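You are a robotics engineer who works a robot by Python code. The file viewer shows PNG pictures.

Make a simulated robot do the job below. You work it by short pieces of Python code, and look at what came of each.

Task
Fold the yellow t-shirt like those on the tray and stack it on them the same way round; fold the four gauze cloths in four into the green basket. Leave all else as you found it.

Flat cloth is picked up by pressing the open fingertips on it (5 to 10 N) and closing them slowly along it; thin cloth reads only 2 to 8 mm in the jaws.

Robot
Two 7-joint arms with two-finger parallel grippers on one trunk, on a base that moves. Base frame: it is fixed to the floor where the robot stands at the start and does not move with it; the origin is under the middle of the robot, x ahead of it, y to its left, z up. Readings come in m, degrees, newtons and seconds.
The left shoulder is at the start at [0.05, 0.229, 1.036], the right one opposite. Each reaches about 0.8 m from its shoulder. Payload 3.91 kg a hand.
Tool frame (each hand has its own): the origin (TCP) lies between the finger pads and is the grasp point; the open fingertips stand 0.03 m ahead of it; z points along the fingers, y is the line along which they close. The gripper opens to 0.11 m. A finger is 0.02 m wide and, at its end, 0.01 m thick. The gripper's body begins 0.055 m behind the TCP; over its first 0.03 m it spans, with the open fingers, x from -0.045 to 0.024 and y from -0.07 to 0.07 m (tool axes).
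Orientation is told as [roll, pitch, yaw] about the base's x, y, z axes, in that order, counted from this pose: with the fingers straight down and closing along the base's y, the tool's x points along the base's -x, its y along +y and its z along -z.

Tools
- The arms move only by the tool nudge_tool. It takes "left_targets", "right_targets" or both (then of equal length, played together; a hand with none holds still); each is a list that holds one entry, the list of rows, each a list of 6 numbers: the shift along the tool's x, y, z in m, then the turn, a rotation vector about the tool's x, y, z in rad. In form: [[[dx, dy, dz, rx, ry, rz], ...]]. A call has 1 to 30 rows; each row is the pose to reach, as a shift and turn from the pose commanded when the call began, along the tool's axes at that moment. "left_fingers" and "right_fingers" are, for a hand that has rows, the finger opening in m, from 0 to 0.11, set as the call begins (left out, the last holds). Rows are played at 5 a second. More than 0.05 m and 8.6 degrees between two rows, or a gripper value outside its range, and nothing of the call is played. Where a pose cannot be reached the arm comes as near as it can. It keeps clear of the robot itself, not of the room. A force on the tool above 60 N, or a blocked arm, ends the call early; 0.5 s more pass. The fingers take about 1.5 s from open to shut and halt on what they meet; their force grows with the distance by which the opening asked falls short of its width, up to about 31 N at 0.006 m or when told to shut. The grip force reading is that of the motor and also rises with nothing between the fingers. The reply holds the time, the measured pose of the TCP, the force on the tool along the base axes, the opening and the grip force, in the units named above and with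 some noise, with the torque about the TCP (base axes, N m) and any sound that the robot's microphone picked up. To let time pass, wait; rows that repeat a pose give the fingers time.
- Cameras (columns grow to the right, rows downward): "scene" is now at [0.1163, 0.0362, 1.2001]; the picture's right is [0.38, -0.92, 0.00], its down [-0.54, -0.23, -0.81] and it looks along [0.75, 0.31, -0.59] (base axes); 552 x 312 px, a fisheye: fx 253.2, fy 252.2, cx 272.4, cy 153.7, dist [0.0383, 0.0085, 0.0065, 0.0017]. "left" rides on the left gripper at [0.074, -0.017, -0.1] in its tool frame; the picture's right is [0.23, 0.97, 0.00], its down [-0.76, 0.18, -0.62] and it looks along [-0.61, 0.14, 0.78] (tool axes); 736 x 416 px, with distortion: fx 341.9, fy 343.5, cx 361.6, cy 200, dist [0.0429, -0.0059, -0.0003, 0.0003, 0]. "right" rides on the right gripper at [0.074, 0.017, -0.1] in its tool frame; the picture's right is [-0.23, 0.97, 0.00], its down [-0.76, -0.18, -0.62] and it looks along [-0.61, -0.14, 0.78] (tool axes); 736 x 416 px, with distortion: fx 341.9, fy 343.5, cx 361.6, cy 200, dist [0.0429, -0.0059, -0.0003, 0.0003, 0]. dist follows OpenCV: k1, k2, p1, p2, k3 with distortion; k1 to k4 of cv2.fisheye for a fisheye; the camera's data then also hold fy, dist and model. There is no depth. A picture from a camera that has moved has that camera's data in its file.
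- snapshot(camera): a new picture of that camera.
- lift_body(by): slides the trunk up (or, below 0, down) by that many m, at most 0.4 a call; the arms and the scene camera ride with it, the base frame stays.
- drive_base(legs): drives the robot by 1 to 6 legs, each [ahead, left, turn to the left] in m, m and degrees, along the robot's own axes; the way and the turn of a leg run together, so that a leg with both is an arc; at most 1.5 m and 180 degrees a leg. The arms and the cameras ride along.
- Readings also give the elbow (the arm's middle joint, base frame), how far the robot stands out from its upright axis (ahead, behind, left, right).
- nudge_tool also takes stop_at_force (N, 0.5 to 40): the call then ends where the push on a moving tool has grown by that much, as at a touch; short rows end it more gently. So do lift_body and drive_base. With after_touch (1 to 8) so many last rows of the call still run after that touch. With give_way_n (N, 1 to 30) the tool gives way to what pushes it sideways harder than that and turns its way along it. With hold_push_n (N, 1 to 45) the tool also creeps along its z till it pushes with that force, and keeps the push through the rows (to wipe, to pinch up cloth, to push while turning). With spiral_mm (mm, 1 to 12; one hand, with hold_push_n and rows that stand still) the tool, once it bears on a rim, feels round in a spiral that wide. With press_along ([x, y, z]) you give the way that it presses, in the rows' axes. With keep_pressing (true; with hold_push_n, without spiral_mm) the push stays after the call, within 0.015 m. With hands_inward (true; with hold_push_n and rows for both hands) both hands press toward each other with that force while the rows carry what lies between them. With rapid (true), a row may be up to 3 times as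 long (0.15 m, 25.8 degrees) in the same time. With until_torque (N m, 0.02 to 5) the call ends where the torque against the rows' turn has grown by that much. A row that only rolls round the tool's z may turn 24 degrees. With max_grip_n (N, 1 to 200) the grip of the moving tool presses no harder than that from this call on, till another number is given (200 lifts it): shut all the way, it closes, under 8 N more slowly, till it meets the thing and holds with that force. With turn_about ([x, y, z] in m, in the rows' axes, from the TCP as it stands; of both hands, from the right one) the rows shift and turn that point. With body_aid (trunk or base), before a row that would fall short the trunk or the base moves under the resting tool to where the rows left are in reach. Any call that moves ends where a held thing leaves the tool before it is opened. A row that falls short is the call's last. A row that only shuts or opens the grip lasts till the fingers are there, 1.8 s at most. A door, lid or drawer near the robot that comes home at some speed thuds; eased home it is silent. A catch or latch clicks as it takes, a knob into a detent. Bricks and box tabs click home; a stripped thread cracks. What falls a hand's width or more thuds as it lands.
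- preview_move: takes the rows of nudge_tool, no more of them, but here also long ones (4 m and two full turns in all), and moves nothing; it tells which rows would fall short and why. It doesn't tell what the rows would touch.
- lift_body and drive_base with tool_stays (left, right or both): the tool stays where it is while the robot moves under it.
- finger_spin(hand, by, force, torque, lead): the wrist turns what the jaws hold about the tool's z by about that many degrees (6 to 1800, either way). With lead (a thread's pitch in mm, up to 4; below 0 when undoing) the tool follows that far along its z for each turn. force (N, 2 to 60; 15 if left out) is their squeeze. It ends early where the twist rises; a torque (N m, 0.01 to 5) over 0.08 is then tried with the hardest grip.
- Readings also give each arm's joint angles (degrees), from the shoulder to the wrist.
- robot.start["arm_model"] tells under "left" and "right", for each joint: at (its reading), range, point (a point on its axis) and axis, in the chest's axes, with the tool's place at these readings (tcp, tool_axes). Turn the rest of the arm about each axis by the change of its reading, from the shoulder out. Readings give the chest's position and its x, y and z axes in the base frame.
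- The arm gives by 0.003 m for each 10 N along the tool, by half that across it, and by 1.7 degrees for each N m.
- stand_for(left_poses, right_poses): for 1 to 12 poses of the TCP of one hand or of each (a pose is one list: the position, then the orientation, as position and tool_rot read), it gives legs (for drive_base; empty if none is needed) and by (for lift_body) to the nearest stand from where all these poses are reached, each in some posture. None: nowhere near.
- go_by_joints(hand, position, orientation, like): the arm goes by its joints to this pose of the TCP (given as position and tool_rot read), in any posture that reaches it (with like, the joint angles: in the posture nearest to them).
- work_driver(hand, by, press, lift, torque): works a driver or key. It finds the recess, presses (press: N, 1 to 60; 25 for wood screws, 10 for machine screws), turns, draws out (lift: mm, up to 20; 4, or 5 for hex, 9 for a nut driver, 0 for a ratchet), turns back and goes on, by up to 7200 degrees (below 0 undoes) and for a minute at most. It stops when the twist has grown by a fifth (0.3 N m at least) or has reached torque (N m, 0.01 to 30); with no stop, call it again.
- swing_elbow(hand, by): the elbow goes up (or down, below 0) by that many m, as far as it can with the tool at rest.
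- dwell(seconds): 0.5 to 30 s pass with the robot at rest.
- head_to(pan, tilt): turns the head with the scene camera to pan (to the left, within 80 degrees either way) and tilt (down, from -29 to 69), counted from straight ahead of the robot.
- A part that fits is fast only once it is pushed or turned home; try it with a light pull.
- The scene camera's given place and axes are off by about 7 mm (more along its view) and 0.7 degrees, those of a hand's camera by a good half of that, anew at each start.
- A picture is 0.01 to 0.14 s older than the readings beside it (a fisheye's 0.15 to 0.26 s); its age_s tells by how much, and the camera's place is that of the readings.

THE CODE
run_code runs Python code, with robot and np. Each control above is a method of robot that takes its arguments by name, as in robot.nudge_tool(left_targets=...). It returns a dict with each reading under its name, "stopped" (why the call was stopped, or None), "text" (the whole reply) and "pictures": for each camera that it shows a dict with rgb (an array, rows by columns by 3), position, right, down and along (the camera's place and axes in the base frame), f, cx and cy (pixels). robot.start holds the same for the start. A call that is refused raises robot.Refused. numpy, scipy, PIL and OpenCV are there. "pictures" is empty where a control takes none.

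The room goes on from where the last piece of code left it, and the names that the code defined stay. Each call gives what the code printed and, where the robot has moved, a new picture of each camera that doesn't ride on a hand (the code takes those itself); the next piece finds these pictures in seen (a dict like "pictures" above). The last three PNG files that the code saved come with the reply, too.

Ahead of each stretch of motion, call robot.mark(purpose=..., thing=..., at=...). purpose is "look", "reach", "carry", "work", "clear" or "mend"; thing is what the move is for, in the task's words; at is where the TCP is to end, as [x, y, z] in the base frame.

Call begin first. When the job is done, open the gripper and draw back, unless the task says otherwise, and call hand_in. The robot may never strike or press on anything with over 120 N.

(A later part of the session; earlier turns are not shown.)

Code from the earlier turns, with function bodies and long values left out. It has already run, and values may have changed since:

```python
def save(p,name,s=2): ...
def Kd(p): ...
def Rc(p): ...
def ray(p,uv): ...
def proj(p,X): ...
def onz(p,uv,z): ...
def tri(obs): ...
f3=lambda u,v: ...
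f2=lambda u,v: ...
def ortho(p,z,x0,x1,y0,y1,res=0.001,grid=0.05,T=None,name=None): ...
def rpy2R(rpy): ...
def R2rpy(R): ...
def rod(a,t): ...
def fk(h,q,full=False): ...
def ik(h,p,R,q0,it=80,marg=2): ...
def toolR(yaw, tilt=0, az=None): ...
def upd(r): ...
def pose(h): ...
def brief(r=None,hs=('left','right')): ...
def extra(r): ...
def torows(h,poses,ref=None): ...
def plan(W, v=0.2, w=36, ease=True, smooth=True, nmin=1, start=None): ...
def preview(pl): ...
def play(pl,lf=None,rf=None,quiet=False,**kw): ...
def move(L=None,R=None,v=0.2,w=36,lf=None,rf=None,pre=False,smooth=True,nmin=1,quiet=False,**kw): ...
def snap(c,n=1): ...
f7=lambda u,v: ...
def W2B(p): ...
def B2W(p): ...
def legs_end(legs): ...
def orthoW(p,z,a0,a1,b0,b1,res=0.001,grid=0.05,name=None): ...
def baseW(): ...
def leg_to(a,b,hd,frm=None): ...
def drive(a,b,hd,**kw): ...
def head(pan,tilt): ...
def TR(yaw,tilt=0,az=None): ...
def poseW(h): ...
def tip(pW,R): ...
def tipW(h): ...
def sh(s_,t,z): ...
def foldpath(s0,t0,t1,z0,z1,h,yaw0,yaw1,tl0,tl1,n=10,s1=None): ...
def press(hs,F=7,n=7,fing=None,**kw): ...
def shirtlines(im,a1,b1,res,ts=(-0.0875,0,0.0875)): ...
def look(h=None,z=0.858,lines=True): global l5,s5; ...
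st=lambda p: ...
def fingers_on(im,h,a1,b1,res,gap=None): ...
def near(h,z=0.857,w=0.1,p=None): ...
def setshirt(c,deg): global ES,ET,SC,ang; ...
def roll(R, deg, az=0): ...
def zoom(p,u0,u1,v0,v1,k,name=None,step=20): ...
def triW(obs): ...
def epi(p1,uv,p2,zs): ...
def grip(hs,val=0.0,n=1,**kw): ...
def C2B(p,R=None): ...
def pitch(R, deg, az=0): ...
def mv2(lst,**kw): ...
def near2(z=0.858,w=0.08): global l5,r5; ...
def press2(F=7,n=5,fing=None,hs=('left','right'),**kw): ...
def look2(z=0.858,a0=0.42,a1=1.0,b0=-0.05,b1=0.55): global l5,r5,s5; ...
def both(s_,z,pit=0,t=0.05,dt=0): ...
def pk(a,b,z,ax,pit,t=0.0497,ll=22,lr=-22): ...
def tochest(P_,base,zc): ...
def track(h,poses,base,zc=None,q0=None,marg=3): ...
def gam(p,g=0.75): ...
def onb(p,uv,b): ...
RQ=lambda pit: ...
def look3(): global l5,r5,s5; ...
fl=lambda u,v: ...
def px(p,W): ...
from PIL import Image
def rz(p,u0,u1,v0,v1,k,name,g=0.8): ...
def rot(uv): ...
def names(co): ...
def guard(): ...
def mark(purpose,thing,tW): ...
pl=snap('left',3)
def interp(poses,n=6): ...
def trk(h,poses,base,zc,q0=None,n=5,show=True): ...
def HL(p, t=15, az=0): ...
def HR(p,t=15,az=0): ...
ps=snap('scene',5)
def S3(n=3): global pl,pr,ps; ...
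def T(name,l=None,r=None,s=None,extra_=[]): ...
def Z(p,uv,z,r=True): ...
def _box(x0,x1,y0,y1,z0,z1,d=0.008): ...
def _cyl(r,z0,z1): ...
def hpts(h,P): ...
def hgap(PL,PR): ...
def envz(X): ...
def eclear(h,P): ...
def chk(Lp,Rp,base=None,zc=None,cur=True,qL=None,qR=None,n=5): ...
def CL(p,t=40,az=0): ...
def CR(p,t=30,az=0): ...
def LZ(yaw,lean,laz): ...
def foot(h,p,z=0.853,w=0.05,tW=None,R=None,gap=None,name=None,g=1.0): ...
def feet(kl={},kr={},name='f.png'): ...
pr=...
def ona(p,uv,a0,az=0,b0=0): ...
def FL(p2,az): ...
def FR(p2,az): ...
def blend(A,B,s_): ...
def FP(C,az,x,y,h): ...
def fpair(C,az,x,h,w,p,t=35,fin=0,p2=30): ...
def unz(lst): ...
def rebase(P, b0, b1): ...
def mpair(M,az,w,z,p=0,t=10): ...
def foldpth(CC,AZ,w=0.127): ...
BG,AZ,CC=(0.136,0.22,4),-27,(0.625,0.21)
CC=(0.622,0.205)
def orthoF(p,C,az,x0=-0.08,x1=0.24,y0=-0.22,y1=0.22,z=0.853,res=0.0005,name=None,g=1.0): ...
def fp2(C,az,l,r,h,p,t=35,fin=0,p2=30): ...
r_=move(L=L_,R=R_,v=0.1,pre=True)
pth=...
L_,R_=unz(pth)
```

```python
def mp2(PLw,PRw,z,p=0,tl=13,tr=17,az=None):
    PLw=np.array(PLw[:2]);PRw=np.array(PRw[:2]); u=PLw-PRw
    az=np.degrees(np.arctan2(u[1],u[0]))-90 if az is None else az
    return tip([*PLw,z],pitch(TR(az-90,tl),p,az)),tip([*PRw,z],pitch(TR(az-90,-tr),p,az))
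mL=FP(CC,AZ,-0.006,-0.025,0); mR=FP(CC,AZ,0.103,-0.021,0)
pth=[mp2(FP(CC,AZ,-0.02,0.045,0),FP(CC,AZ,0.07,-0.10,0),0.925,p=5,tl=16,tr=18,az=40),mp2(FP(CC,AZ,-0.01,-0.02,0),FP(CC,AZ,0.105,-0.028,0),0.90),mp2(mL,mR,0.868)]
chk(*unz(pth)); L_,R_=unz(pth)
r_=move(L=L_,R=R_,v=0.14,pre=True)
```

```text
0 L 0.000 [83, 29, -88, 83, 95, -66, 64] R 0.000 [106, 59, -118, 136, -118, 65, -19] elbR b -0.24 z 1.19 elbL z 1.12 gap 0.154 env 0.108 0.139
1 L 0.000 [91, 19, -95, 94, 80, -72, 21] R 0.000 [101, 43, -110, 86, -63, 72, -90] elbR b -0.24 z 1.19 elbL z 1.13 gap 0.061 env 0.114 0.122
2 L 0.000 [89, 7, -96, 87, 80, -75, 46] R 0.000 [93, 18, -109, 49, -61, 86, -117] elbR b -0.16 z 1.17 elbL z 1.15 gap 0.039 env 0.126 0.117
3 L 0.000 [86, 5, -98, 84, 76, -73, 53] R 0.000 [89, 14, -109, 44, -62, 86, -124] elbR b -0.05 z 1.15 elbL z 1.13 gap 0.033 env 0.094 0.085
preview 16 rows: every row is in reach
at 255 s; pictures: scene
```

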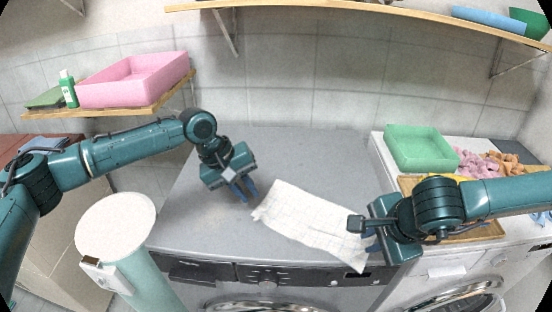

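```python
TL_,TR_=11,14
pth=[mp2(FP(CC,AZ,-0.02,0.045,0),FP(CC,AZ,0.07,-0.10,0),0.925,p=5,tl=14,tr=16,az=40),mp2(FP(CC,AZ,-0.01,-0.02,0),FP(CC,AZ,0.105,-0.028,0),0.90,0,TL_,TR_),mp2(mL,mR,0.868,0,TL_,TR_)]
L_,R_=unz(pth)
r_=move(L=L_,R=R_,v=0.14,pre=True)
if 'every row' in r_['text']:
    mark('reach','gauze cloth (white)',B2W(L_[-1][0]))
    move(L=L_,R=R_,v=0.14,lf=0.036,rf=0.036)
    S3(); feet(dict(g=1.4),dict(g=1.4))
    rz(pl,100,640,140,416,2,'l.png',g=1.3); rz(pr,100,640,140,416,2,'r.png',g=1.3)
```

```text
preview 16 rows: every row is in reach
  > left joints allow a turn about the tool's z of: [220.0, -120.0]
  > right joints allow a turn about the tool's z of: [300.0, -50.0]
  left [0.5329, 0.3348, 0.8964] [0.0, -10.7, -10.2] F [-0.5, 0.0, 0.1] gap 0.0357 0.1 q [86.7, 3.8, -98.8, 82.5, 79.5, -73.7, 51.1]
  right [0.653, 0.313, 0.8959] [0.1, 14.0, -10.0] F [-0.5, -0.1, 0.1] gap 0.036 0.1 q [89.6, 16.3, -107.2, 49.6, -66.4, 83.5, -120.5]
  t 259.0 base [0.0668, 0.2487, 19.7] chest [0.069, 0.2485, 1.1534]
at 259 s; pictures: scene, f.png, l.png, r.png
```

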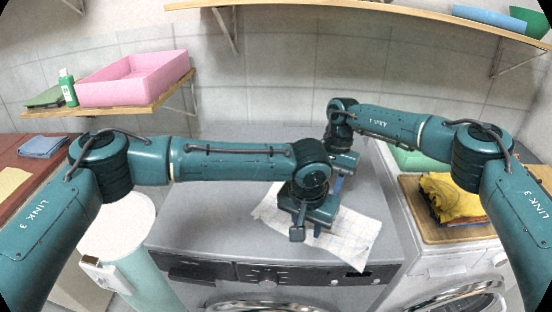

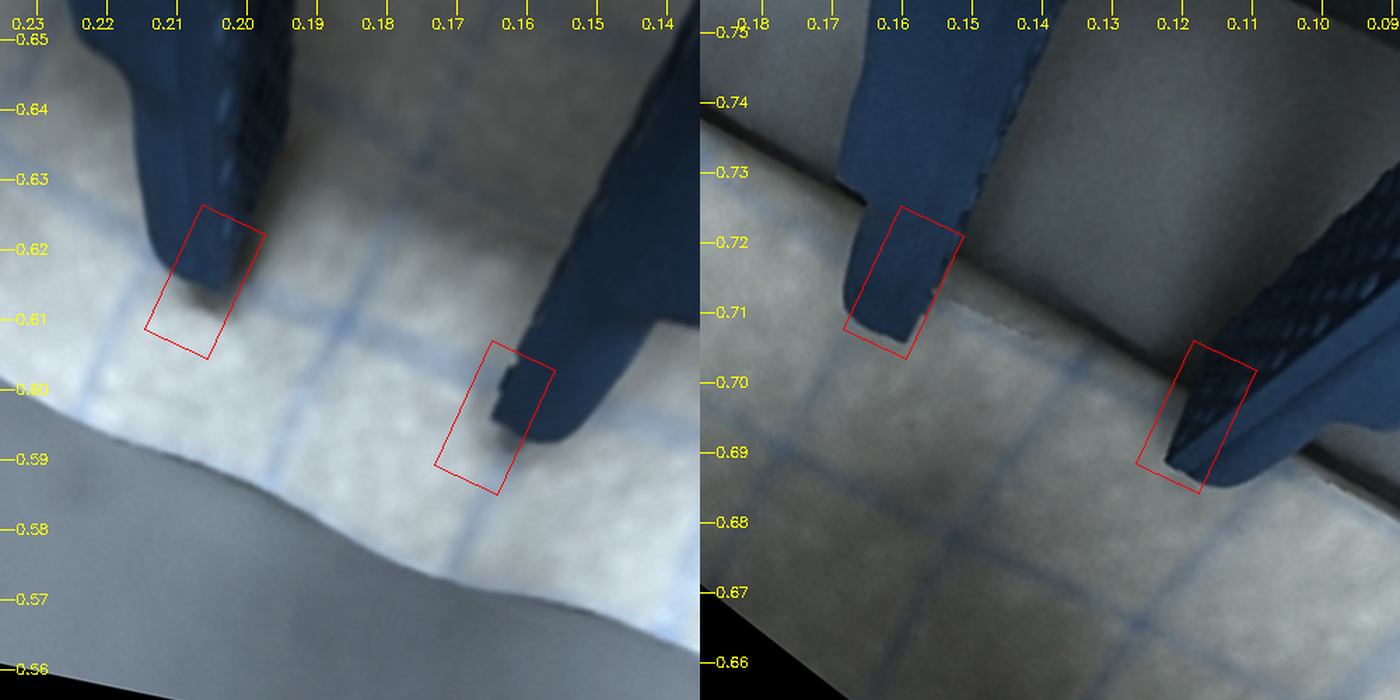

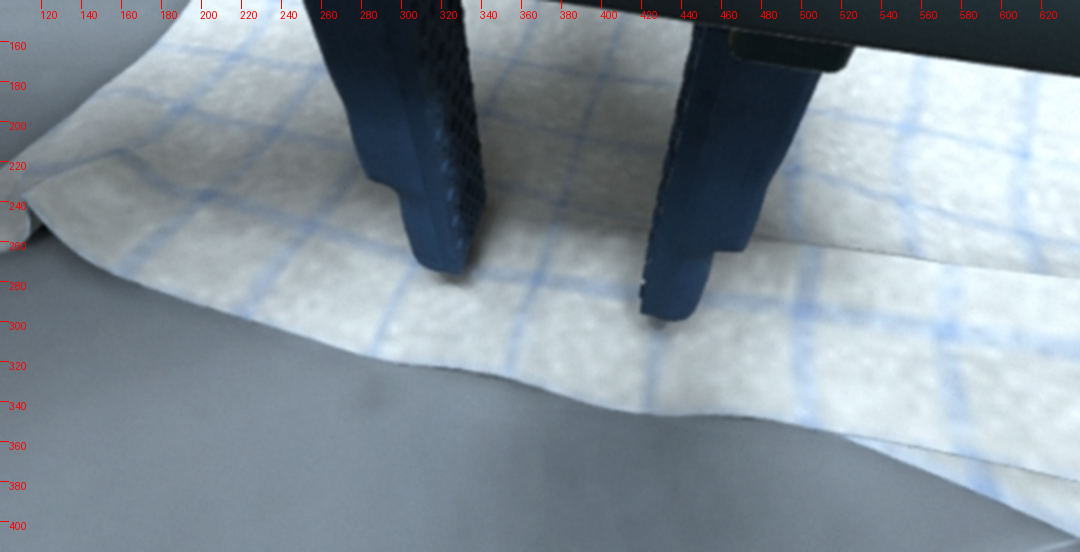

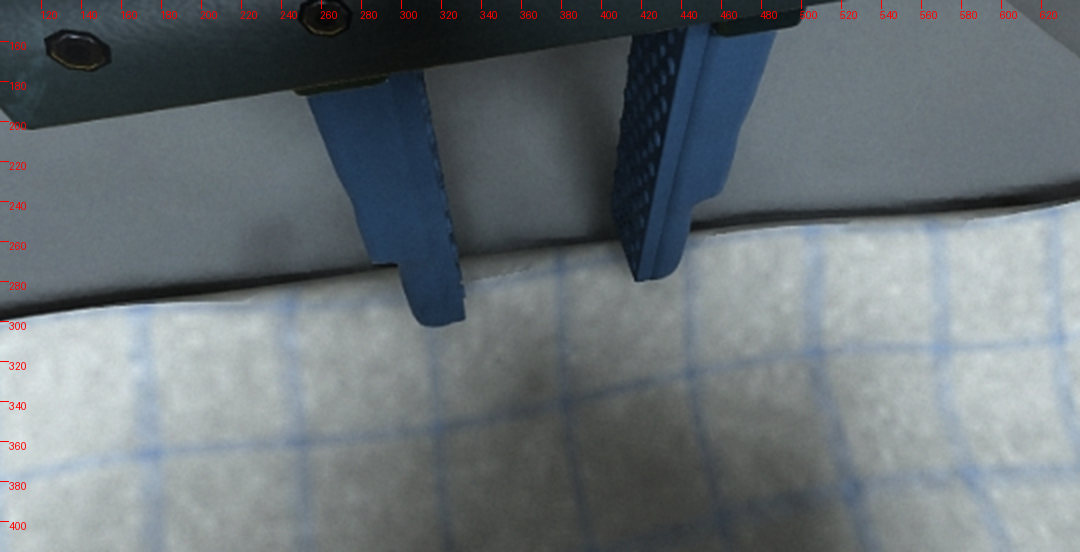

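```python
mL=np.array([0.601,0.188]); mR=np.array([0.696,0.140])
L_,R_=unz([mp2(mL,mR,0.856,0,TL_,TR_)])
print(hgap(L_[0],R_[0]))
r_=move(L=L_,R=R_,v=0.05,pre=True)
if 'every row' in r_['text']:
    move(L=L_,R=R_,v=0.05,quiet=True)
    press2(7,4)
    press2(7,2,fing=0.0,max_grip_n=7.5)
    S3()
    rz(pl,100,640,140,416,2,'l.png',g=1.3); rz(pr,100,640,140,416,2,'r.png',g=1.3)
```

```text
0.018782783029180756
preview 2 rows: every row is in reach
  > left joints allow a turn about the tool's z of: [220.0, -160.0]
  > right joints allow a turn about the tool's z of: [300.0, -50.0]
  left tip [0.6011 0.1876 0.8545] F [-0.1, 0.7, 5.7] gap 0.0357 0.0 t 260.9
  right tip [0.6944 0.1413 0.852 ] F [0.4, -1.1, 7.5] gap 0.036 0.1 t 260.9
  left tip [0.6014 0.1873 0.8544] F [-0.6, 1.5, 7.2] gap 0.0023 6.6 t 263.9
  right tip [0.6938 0.142  0.852 ] F [1.3, -0.4, 8.2] gap 0.0 12.6 t 263.9
at 264 s; pictures: scene, l.png, r.png
```

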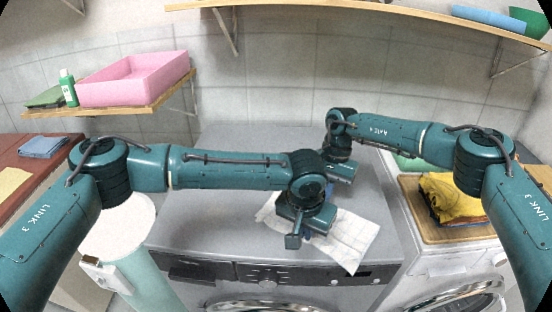

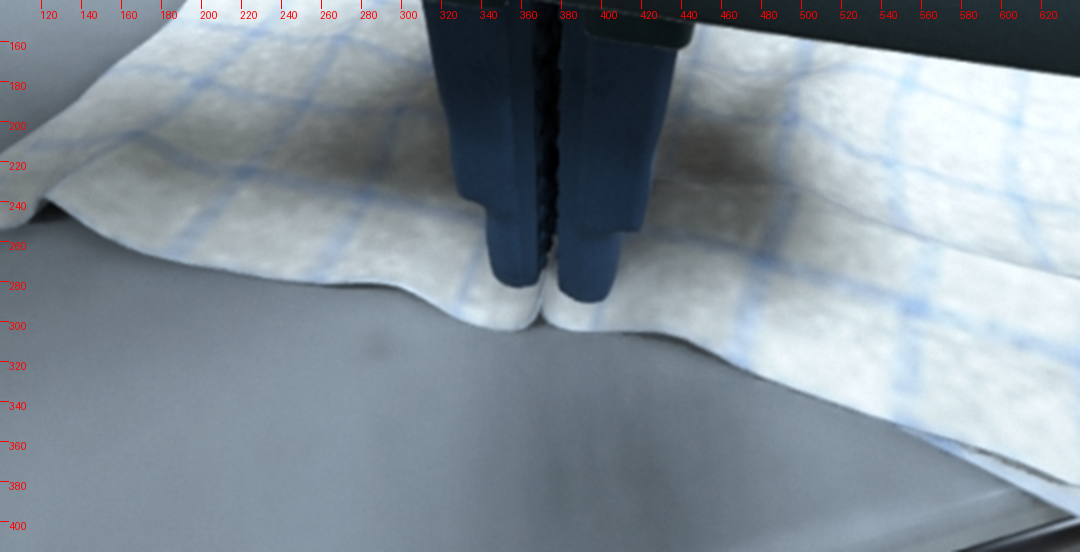

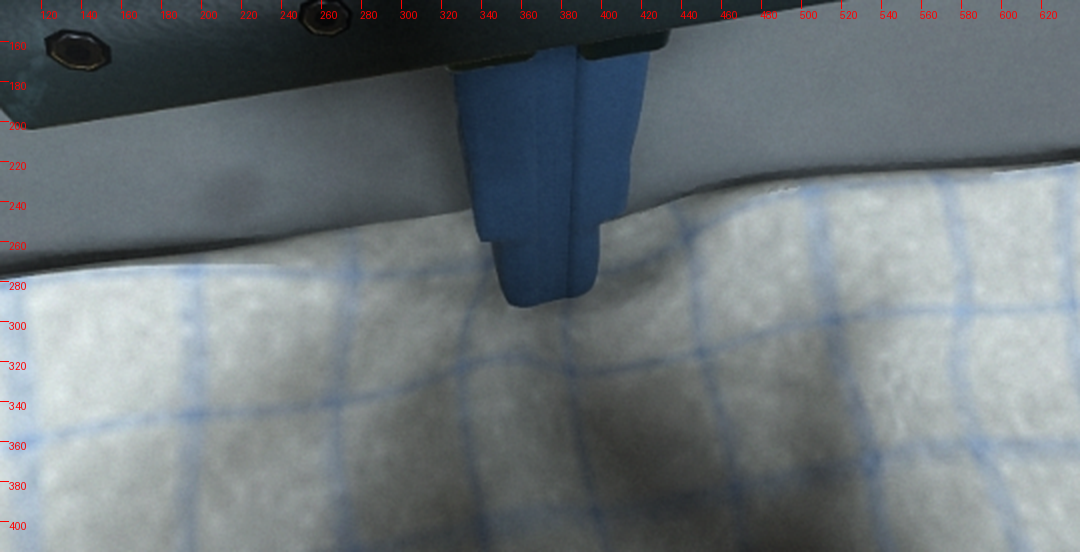

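```python
mark('mend','gauze cloth (white)',[0.615,0.185,0.885])
TL_,TR_=17,21
u_=(mR-mL)/np.linalg.norm(mR-mL)
mL2=mL+0.012*u_; mR2=mR-0.012*u_
print(np.linalg.norm(mL2-mR2))
pth=[mp2(mL,mR,0.858,0,11,14)]
L_,R_=unz(pth); move(L=L_,R=R_,lf=0.036,rf=0.036,nmin=3,quiet=True)
pth=[mp2((mL+mL2)/2,(mR+mR2)/2,0.872,0,15,19),mp2(mL2,mR2,0.866,0,TL_,TR_)]
L_,R_=unz(pth); print(hgap(L_[-1],R_[-1]))
r_=move(L=L_,R=R_,v=0.05,pre=True)
if 'every row' in r_['text']:
    move(L=L_,R=R_,v=0.05,quiet=True)
    S3(); feet(dict(g=1.4,z=0.855),dict(g=1.4,z=0.855))
    rz(pl,100,640,140,416,2,'l.png',g=1.3); rz(pr,100,640,140,416,2,'r.png',g=1.3)
    print(tipW('left'),tipW('right'))
```

```text
0.0824377752492037
  > left joints allow a turn about the tool's z of: [220.0, -160.0]
  > right joints allow a turn about the tool's z of: [300.0, -50.0]
0.027215482811771958
preview 4 rows: every row is in reach
  > left joints allow a turn about the tool's z of: [220.0, -160.0]
  > right joints allow a turn about the tool's z of: [300.0, -50.0]
[0.6117 0.1824 0.8655] [0.6856 0.1456 0.866 ]
at 267 s; pictures: scene, f.png, l.png, r.png
```

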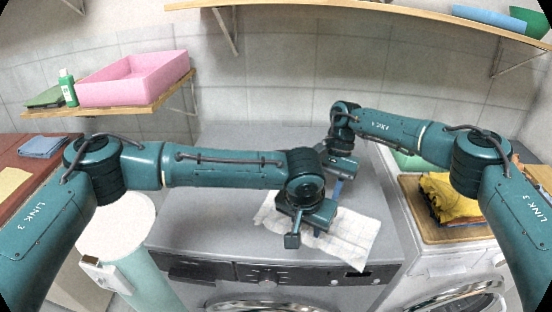

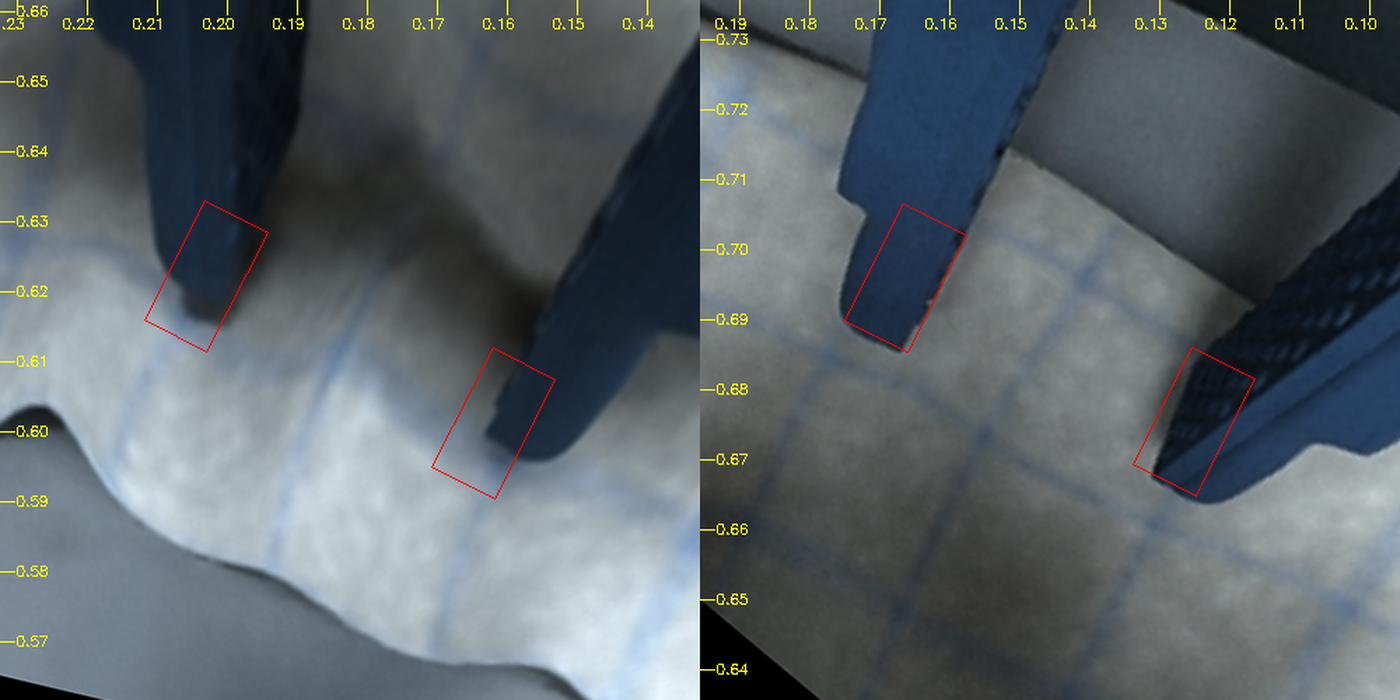

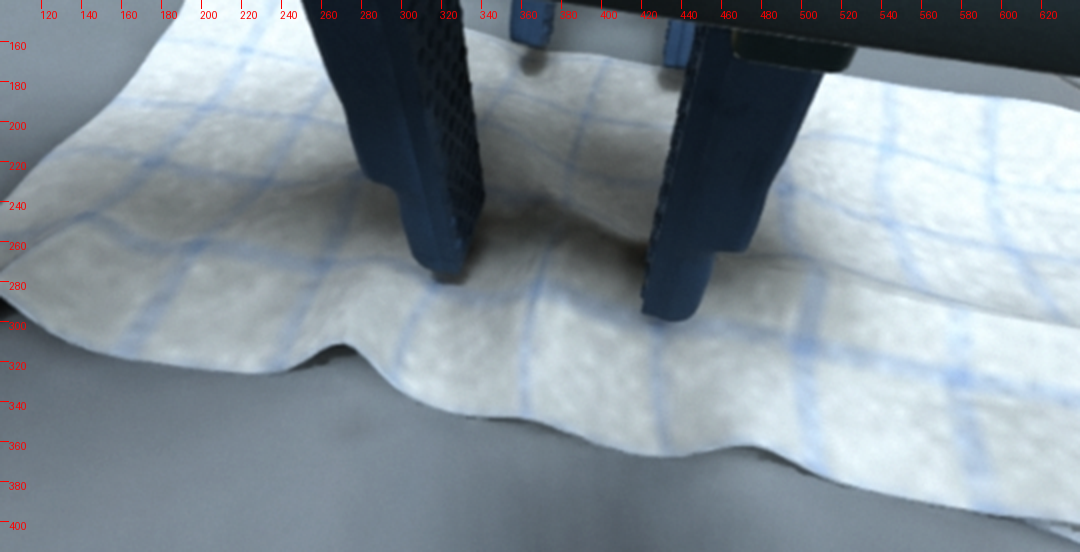

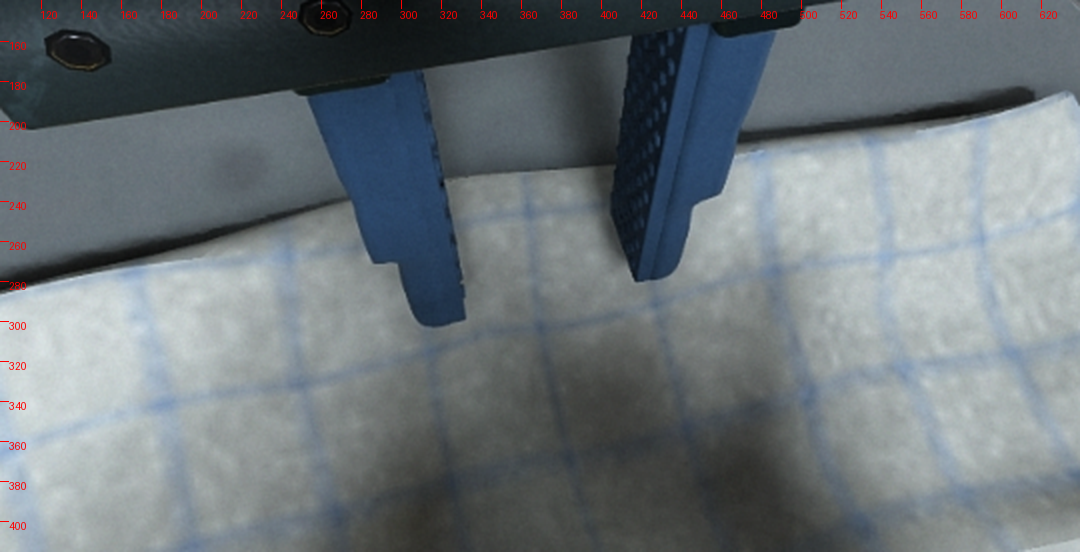

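```python
TL_,TR_=15,19
mL2=np.array([0.6115,0.1835]); mR2=np.array([0.6865,0.1475])
L_,R_=unz([mp2(mL2,mR2,0.857,0,TL_,TR_)]); print(hgap(L_[-1],R_[-1]))
move(L=L_,R=R_,v=0.05,quiet=True)
press2(8,4)
press2(8,2,fing=0.0,max_grip_n=7.5)
S3()
rz(pl,100,640,140,416,2,'l.png',g=1.3); rz(pr,100,640,140,416,2,'r.png',g=1.3)
```

```text
0.017914445493956502
  > left joints allow a turn about the tool's z of: [220.0, -160.0]
  > right joints allow a turn about the tool's z of: [300.0, -50.0]
  left tip [0.6121 0.183  0.8554] F [-0.6, 1.6, 7.0] gap 0.0362 0.0 t 268.1
  right tip [0.685  0.1483 0.8528] F [1.1, -0.7, 10.0] gap 0.036 0.1 t 268.1
  left tip [0.6125 0.1821 0.8555] F [0.1, -0.3, 8.1] gap 0.002 13.8 t 271.1
  right tip [0.6837 0.1488 0.8531] F [-0.8, -0.6, 8.6] gap 0.0041 6.6 t 271.1
at 271 s; pictures: scene, l.png, r.png
```

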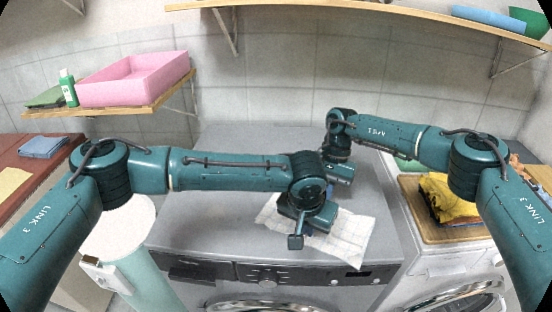

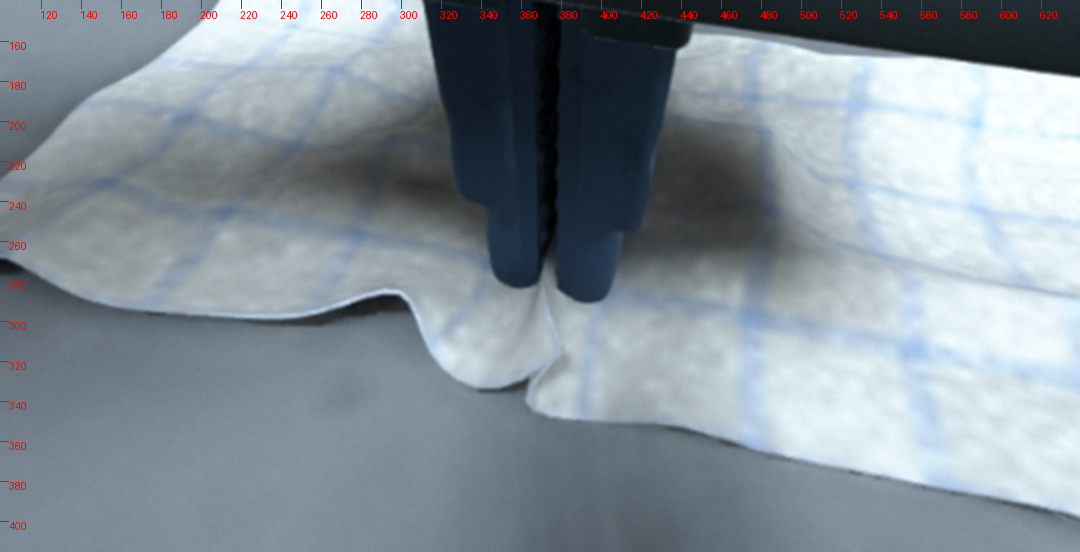

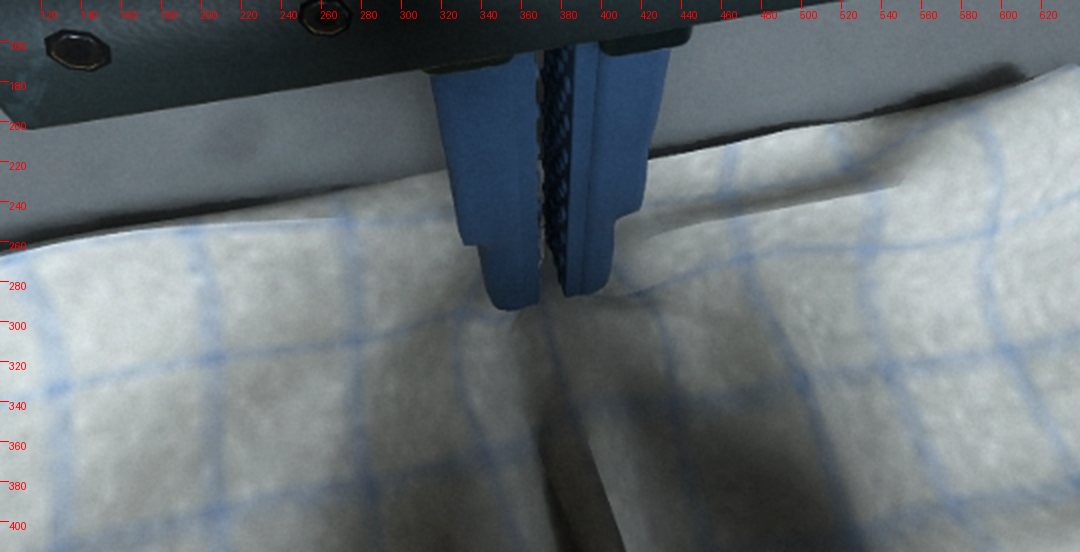

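```python
mark('mend','gauze cloth (white)',[0.613,0.183,0.885])
mR3=tipW('right')[:2]; mL3=np.array([0.6125,0.183])
azm=np.degrees(np.arctan2(*(mL3-mR3)[::-1]))-90; print(azm)
def m1(h,P,z,t,p=0,az=None):
    az=azm if az is None else az
    return tip([P[0],P[1],z],pitch(TR(az-90,t if h=='left' else -t),p,az))
L_=[m1('left',mL3,0.860,15)]
move(L=L_,lf=0.04,nmin=3,quiet=True)
L_=[m1('left',mL3,0.872,9),m1('left',mL3,0.857,1)]
R_=[m1('right',mR3,0.858,29),m1('right',mR3,0.860,37)]
print(hgap(L_[-1],R_[-1])); chk(L_,R_)
r_=move(L=L_,R=R_,v=0.05,w=20,pre=True)
```

```text
64.34877061346234
  > left joints allow a turn about the tool's z of: [220.0, -160.0]
0.024617720687909652
0 L 0.000 [85, 5, -99, 84, 73, -70, 53] R 0.000 [87, 16, -105, 50, -65, 85, -120] elbR b -0.04 z 1.13 elbL z 1.12 gap 0.015 env 0.081 0.068
1 L 0.000 [86, 2, -97, 78, 81, -76, 47] R 0.000 [83, 9, -103, 30, -59, 96, -131] elbR b -0.04 z 1.11 elbL z 1.12 gap 0.017 env 0.085 0.060
2 L 0.000 [84, -3, -97, 67, 87, -81, 40] R 0.011 [80, -2, -101, 5, -58, 108, -142] elbR b 0.01 z 1.09 elbL z 1.12 gap 0.025 env 0.091 0.050
preview 6 rows: right hand would fall short: row 6 (row 6: the arm is stretched; short by 0.003 m and 4.0 degrees; the last pose is in reach with the trunk moved by -0.1 m; with body_aid the robot looks for a place from which the rows are in reach)
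at 272 s; pictures: scene
```

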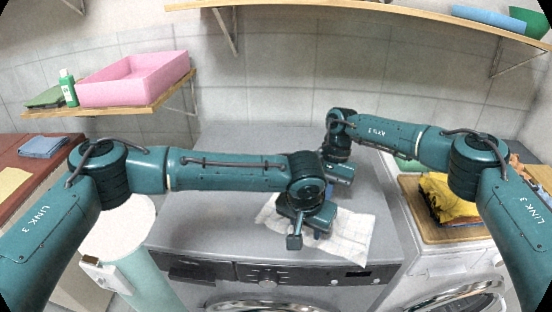

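```python
L_=[m1('left',mL3,0.872,10),m1('left',mL3,0.857,2)]
R_=[m1('right',mR3,0.859,27,9),m1('right',mR3,0.862,33,18)]
print(hgap(L_[-1],R_[-1])); chk(L_,R_)
r_=move(L=L_,R=R_,v=0.05,w=20,pre=True)
if 'every row' in r_['text']:
    move(L=L_,R=R_,v=0.05,w=20,rf=0.0,max_grip_n=200,quiet=True)
    press('left',9,4)
    S3(); Image.fromarray(foot('left',pl,g=1.3)).save('f.png')
    rz(pl,100,640,140,416,2,'l.png',g=1.3)
```

```text
0.017392617712335093
0 L 0.000 [85, 5, -99, 84, 73, -70, 53] R 0.000 [87, 16, -105, 50, -65, 85, -120] elbR b -0.04 z 1.13 elbL z 1.12 gap 0.015 env 0.081 0.068
1 L 0.000 [86, 3, -97, 79, 80, -75, 48] R 0.000 [84, 19, -100, 46, -58, 86, -129] elbR b -0.06 z 1.12 elbL z 1.12 gap 0.016 env 0.085 0.052
2 L 0.000 [84, -2, -97, 68, 86, -80, 41] R 0.000 [80, 21, -95, 43, -53, 87, -138] elbR b -0.07 z 1.10 elbL z 1.12 gap 0.017 env 0.090 0.034
preview 7 rows: every row is in reach
  > left joints allow a turn about the tool's z of: [210.0, -130.0]
  > right joints allow a turn about the tool's z of: [320.0, -30.0]
  > left_mean force: [-0.84, 0.87, 4.87]
  > right_mean force: [0.19, -0.04, 1.85]
  > left joints allow a turn about the tool's z of: [210.0, -130.0]
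  left tip [0.6132 0.1827 0.8529] F [-1.5, 1.6, 9.4] gap 0.04 0.0 t 275.1
at 275 s; pictures: scene, f.png, l.png
```

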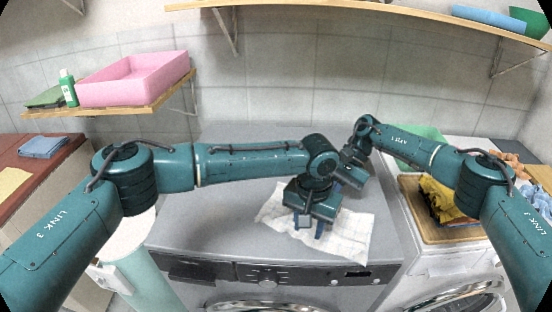

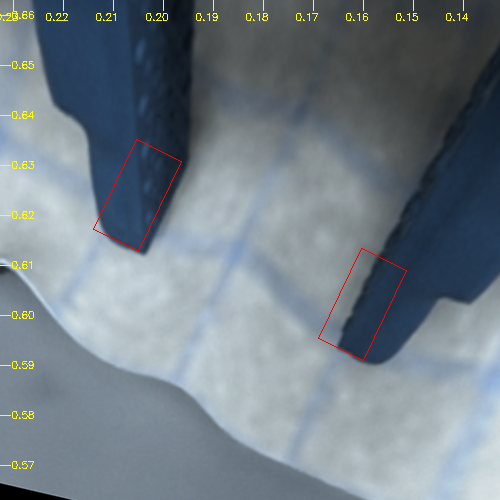

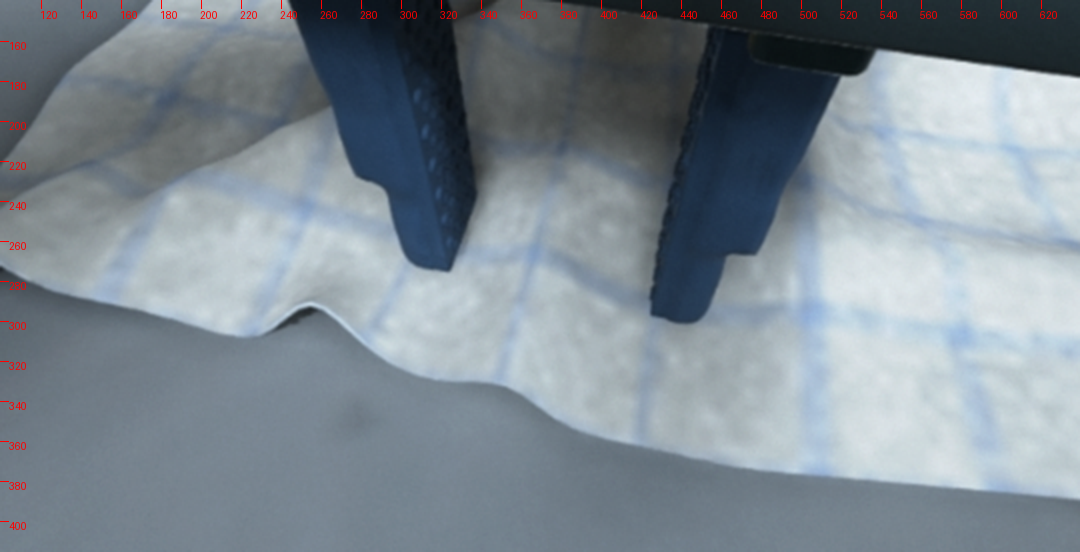

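```python
press('left',9,2,fing=0.0,max_grip_n=7.5)
S3()
rz(pl,100,640,140,416,2,'l.png',g=1.3); rz(pr,100,640,140,416,2,'r.png',g=1.3); zoom(ps,240,390,160,280,8,'s.png')
brief()
```

```text
> left_mean force: [-0.49, -0.42, 9.86]
  > right_mean force: [0.26, -0.15, 1.97]
  > left joints allow a turn about the tool's z of: [210.0, -130.0]
  left tip [0.6132 0.1812 0.8531] F [-0.5, -0.4, 9.8] gap 0.0064 12.5 t 278.3
  left [0.5455, 0.332, 0.8831] [0.0, -2.1, -10.9] F [-0.5, -0.4, 9.8] gap 0.0064 12.5 q [83.4, -2.4, -96.4, 68.1, 84.8, -80.3, 40.7]
  right [0.637, 0.3069, 0.882] [20.8, 31.3, -0.1] F [0.3, -0.2, 1.9] gap 0.0017 30.8 q [79.9, 21.4, -95.0, 43.3, -54.0, 86.8, -137.3]
  t 278.3 base [0.0668, 0.2487, 19.7] chest [0.0681, 0.2486, 1.1533]
at 278 s; pictures: scene, l.png, r.png, s.png
```

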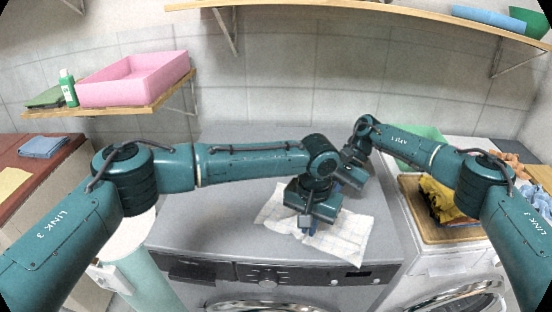

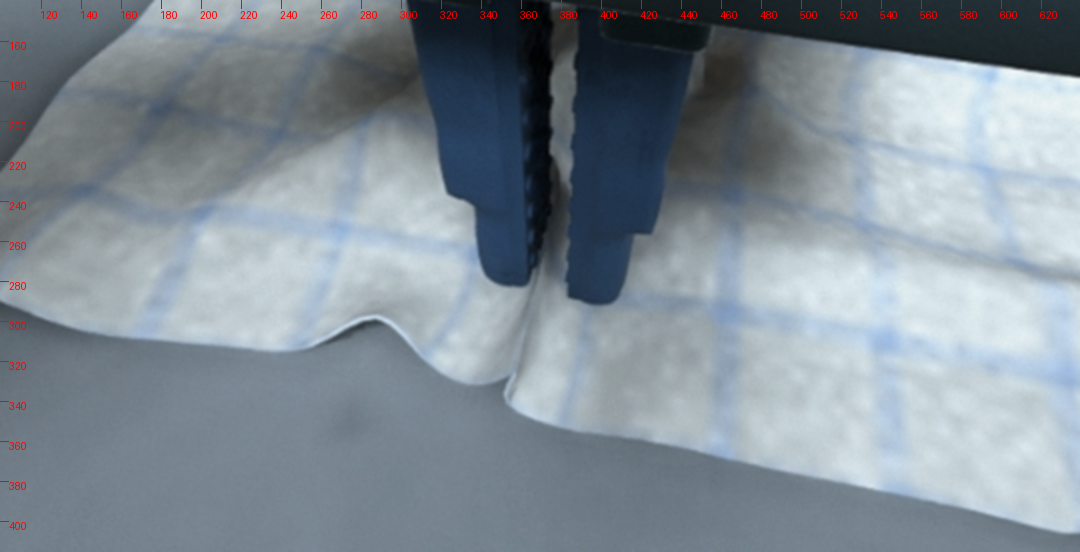

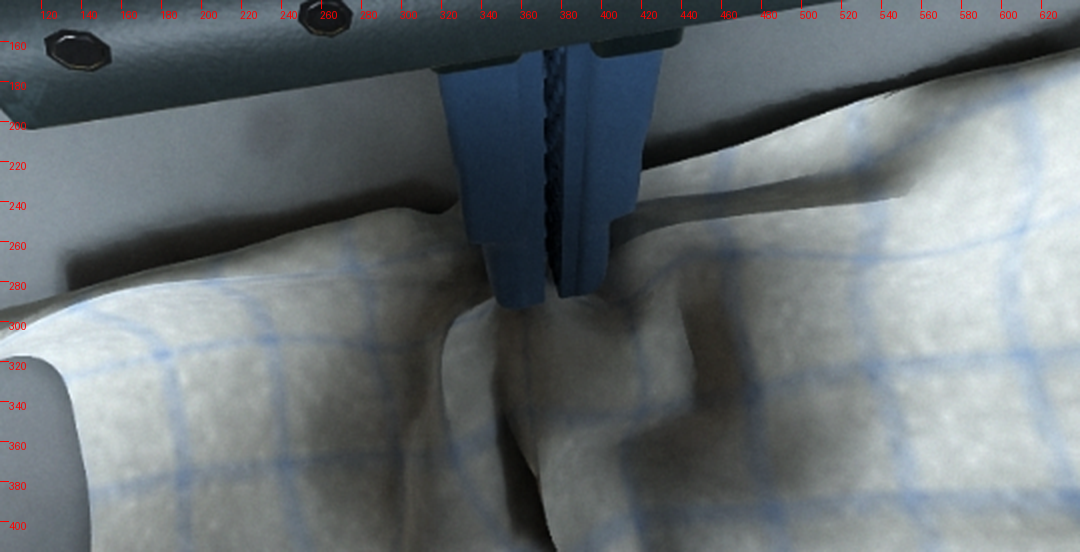

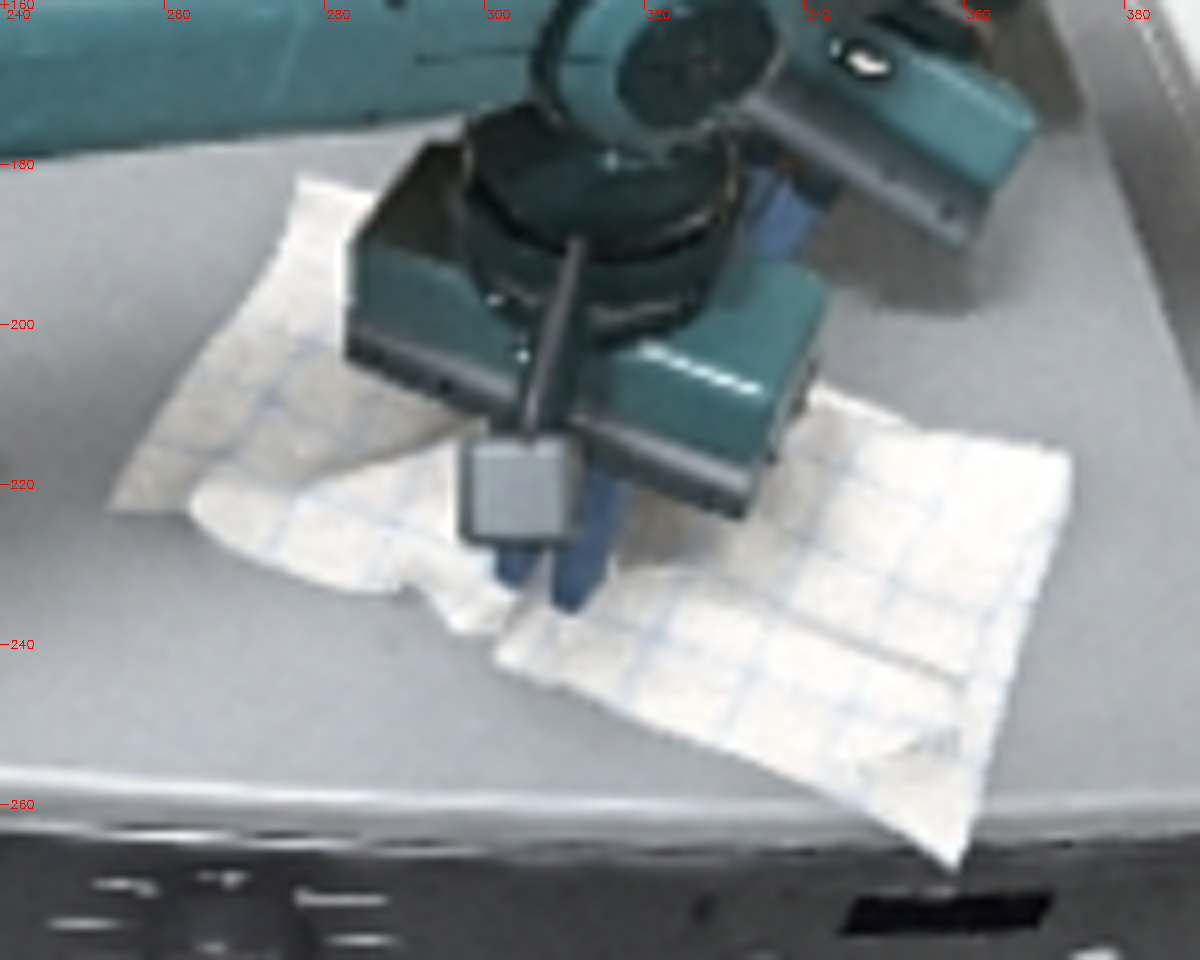

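```python
pL=tipW('left')[:2]; pR=tipW('right')[:2]; Mc=(pL+pR)/2; print(np.linalg.norm(pL-pR))
def mc(M,az,w,z,p=0,tl=16,tr=20,pr_=None):
    c,s_=np.cos(np.radians(az)),np.sin(np.radians(az)); l=np.array([-s_,c]); M=np.array(M)
    return tip([*(M+w*l),z],pitch(TR(az-90,tl),p,az)),tip([*(M-w*l),z],pitch(TR(az-90,-tr),p if pr_ is None else pr_,az))
pth=[mc(Mc,azm,0.041,0.885,0,8,28,12),mc(Mc,azm-3,0.043,0.95,3,14,21,6),mc(Mc+[0.005,0],azm-20,0.044,1.04,8,15,20)]
chk(*unz(pth)); L_,R_=unz(pth)
r_=move(L=L_,R=R_,v=0.1,pre=True)
if 'every row' in r_['text']:
    mark('work','gauze cloth (white)',B2W(L_[-1][0]))
    move(L=L_,R=R_,v=0.1,lf=0.0,rf=0.0,max_grip_n=200)
    S3()
    rz(pl,0,736,100,416,2,'l.png',g=1.0); rz(pr,0,736,100,416,2,'r.png',g=1.0); zoom(ps,240,390,110,260,7,'s.png')
```

```text
0.07718925383068927
0 L 0.000 [83, -3, -96, 68, 85, -80, 40] R 0.000 [80, 21, -95, 43, -54, 87, -138] elbR b -0.07 z 1.10 elbL z 1.12 gap 0.016 env 0.086 0.030
1 L 0.000 [87, 2, -95, 77, 82, -79, 46] R 0.000 [85, 22, -98, 49, -57, 87, -129] elbR b -0.07 z 1.11 elbL z 1.12 gap 0.017 env 0.092 0.039
2 L 0.000 [94, 5, -92, 86, 81, -81, 48] R 0.000 [95, 24, -100, 57, -60, 89, -115] elbR b -0.08 z 1.14 elbL z 1.14 gap 0.024 env 0.126 0.089
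3 L 0.000 [102, 7, -87, 84, 87, -86, 27] R 0.000 [104, 31, -98, 67, -58, 88, -95] elbR b -0.12 z 1.18 elbL z 1.18 gap 0.023 env 0.188 0.172
preview 11 rows: every row is in reach
  > left joints allow a turn about the tool's z of: [200.0, -140.0]
  > right joints allow a turn about the tool's z of: [280.0, -80.0]
  left [0.5446, 0.3496, 1.065] [8.4, -14.4, -32.8] F [2.1, -1.0, -0.4] gap 0.002 31.9 q [101.0, 6.4, -86.6, 84.5, 86.5, -86.6, 27.2]
  right [0.6338, 0.296, 1.0668] [8.4, 20.1, -27.8] F [-2.4, 1.3, -0.2] gap 0.0017 31.1 q [104.3, 31.1, -98.3, 67.7, -57.6, 87.5, -94.7]
  t 281.1 base [0.0668, 0.2487, 19.7] chest [0.0691, 0.2487, 1.1536]
at 282 s; pictures: scene, l.png, r.png, s.png
```

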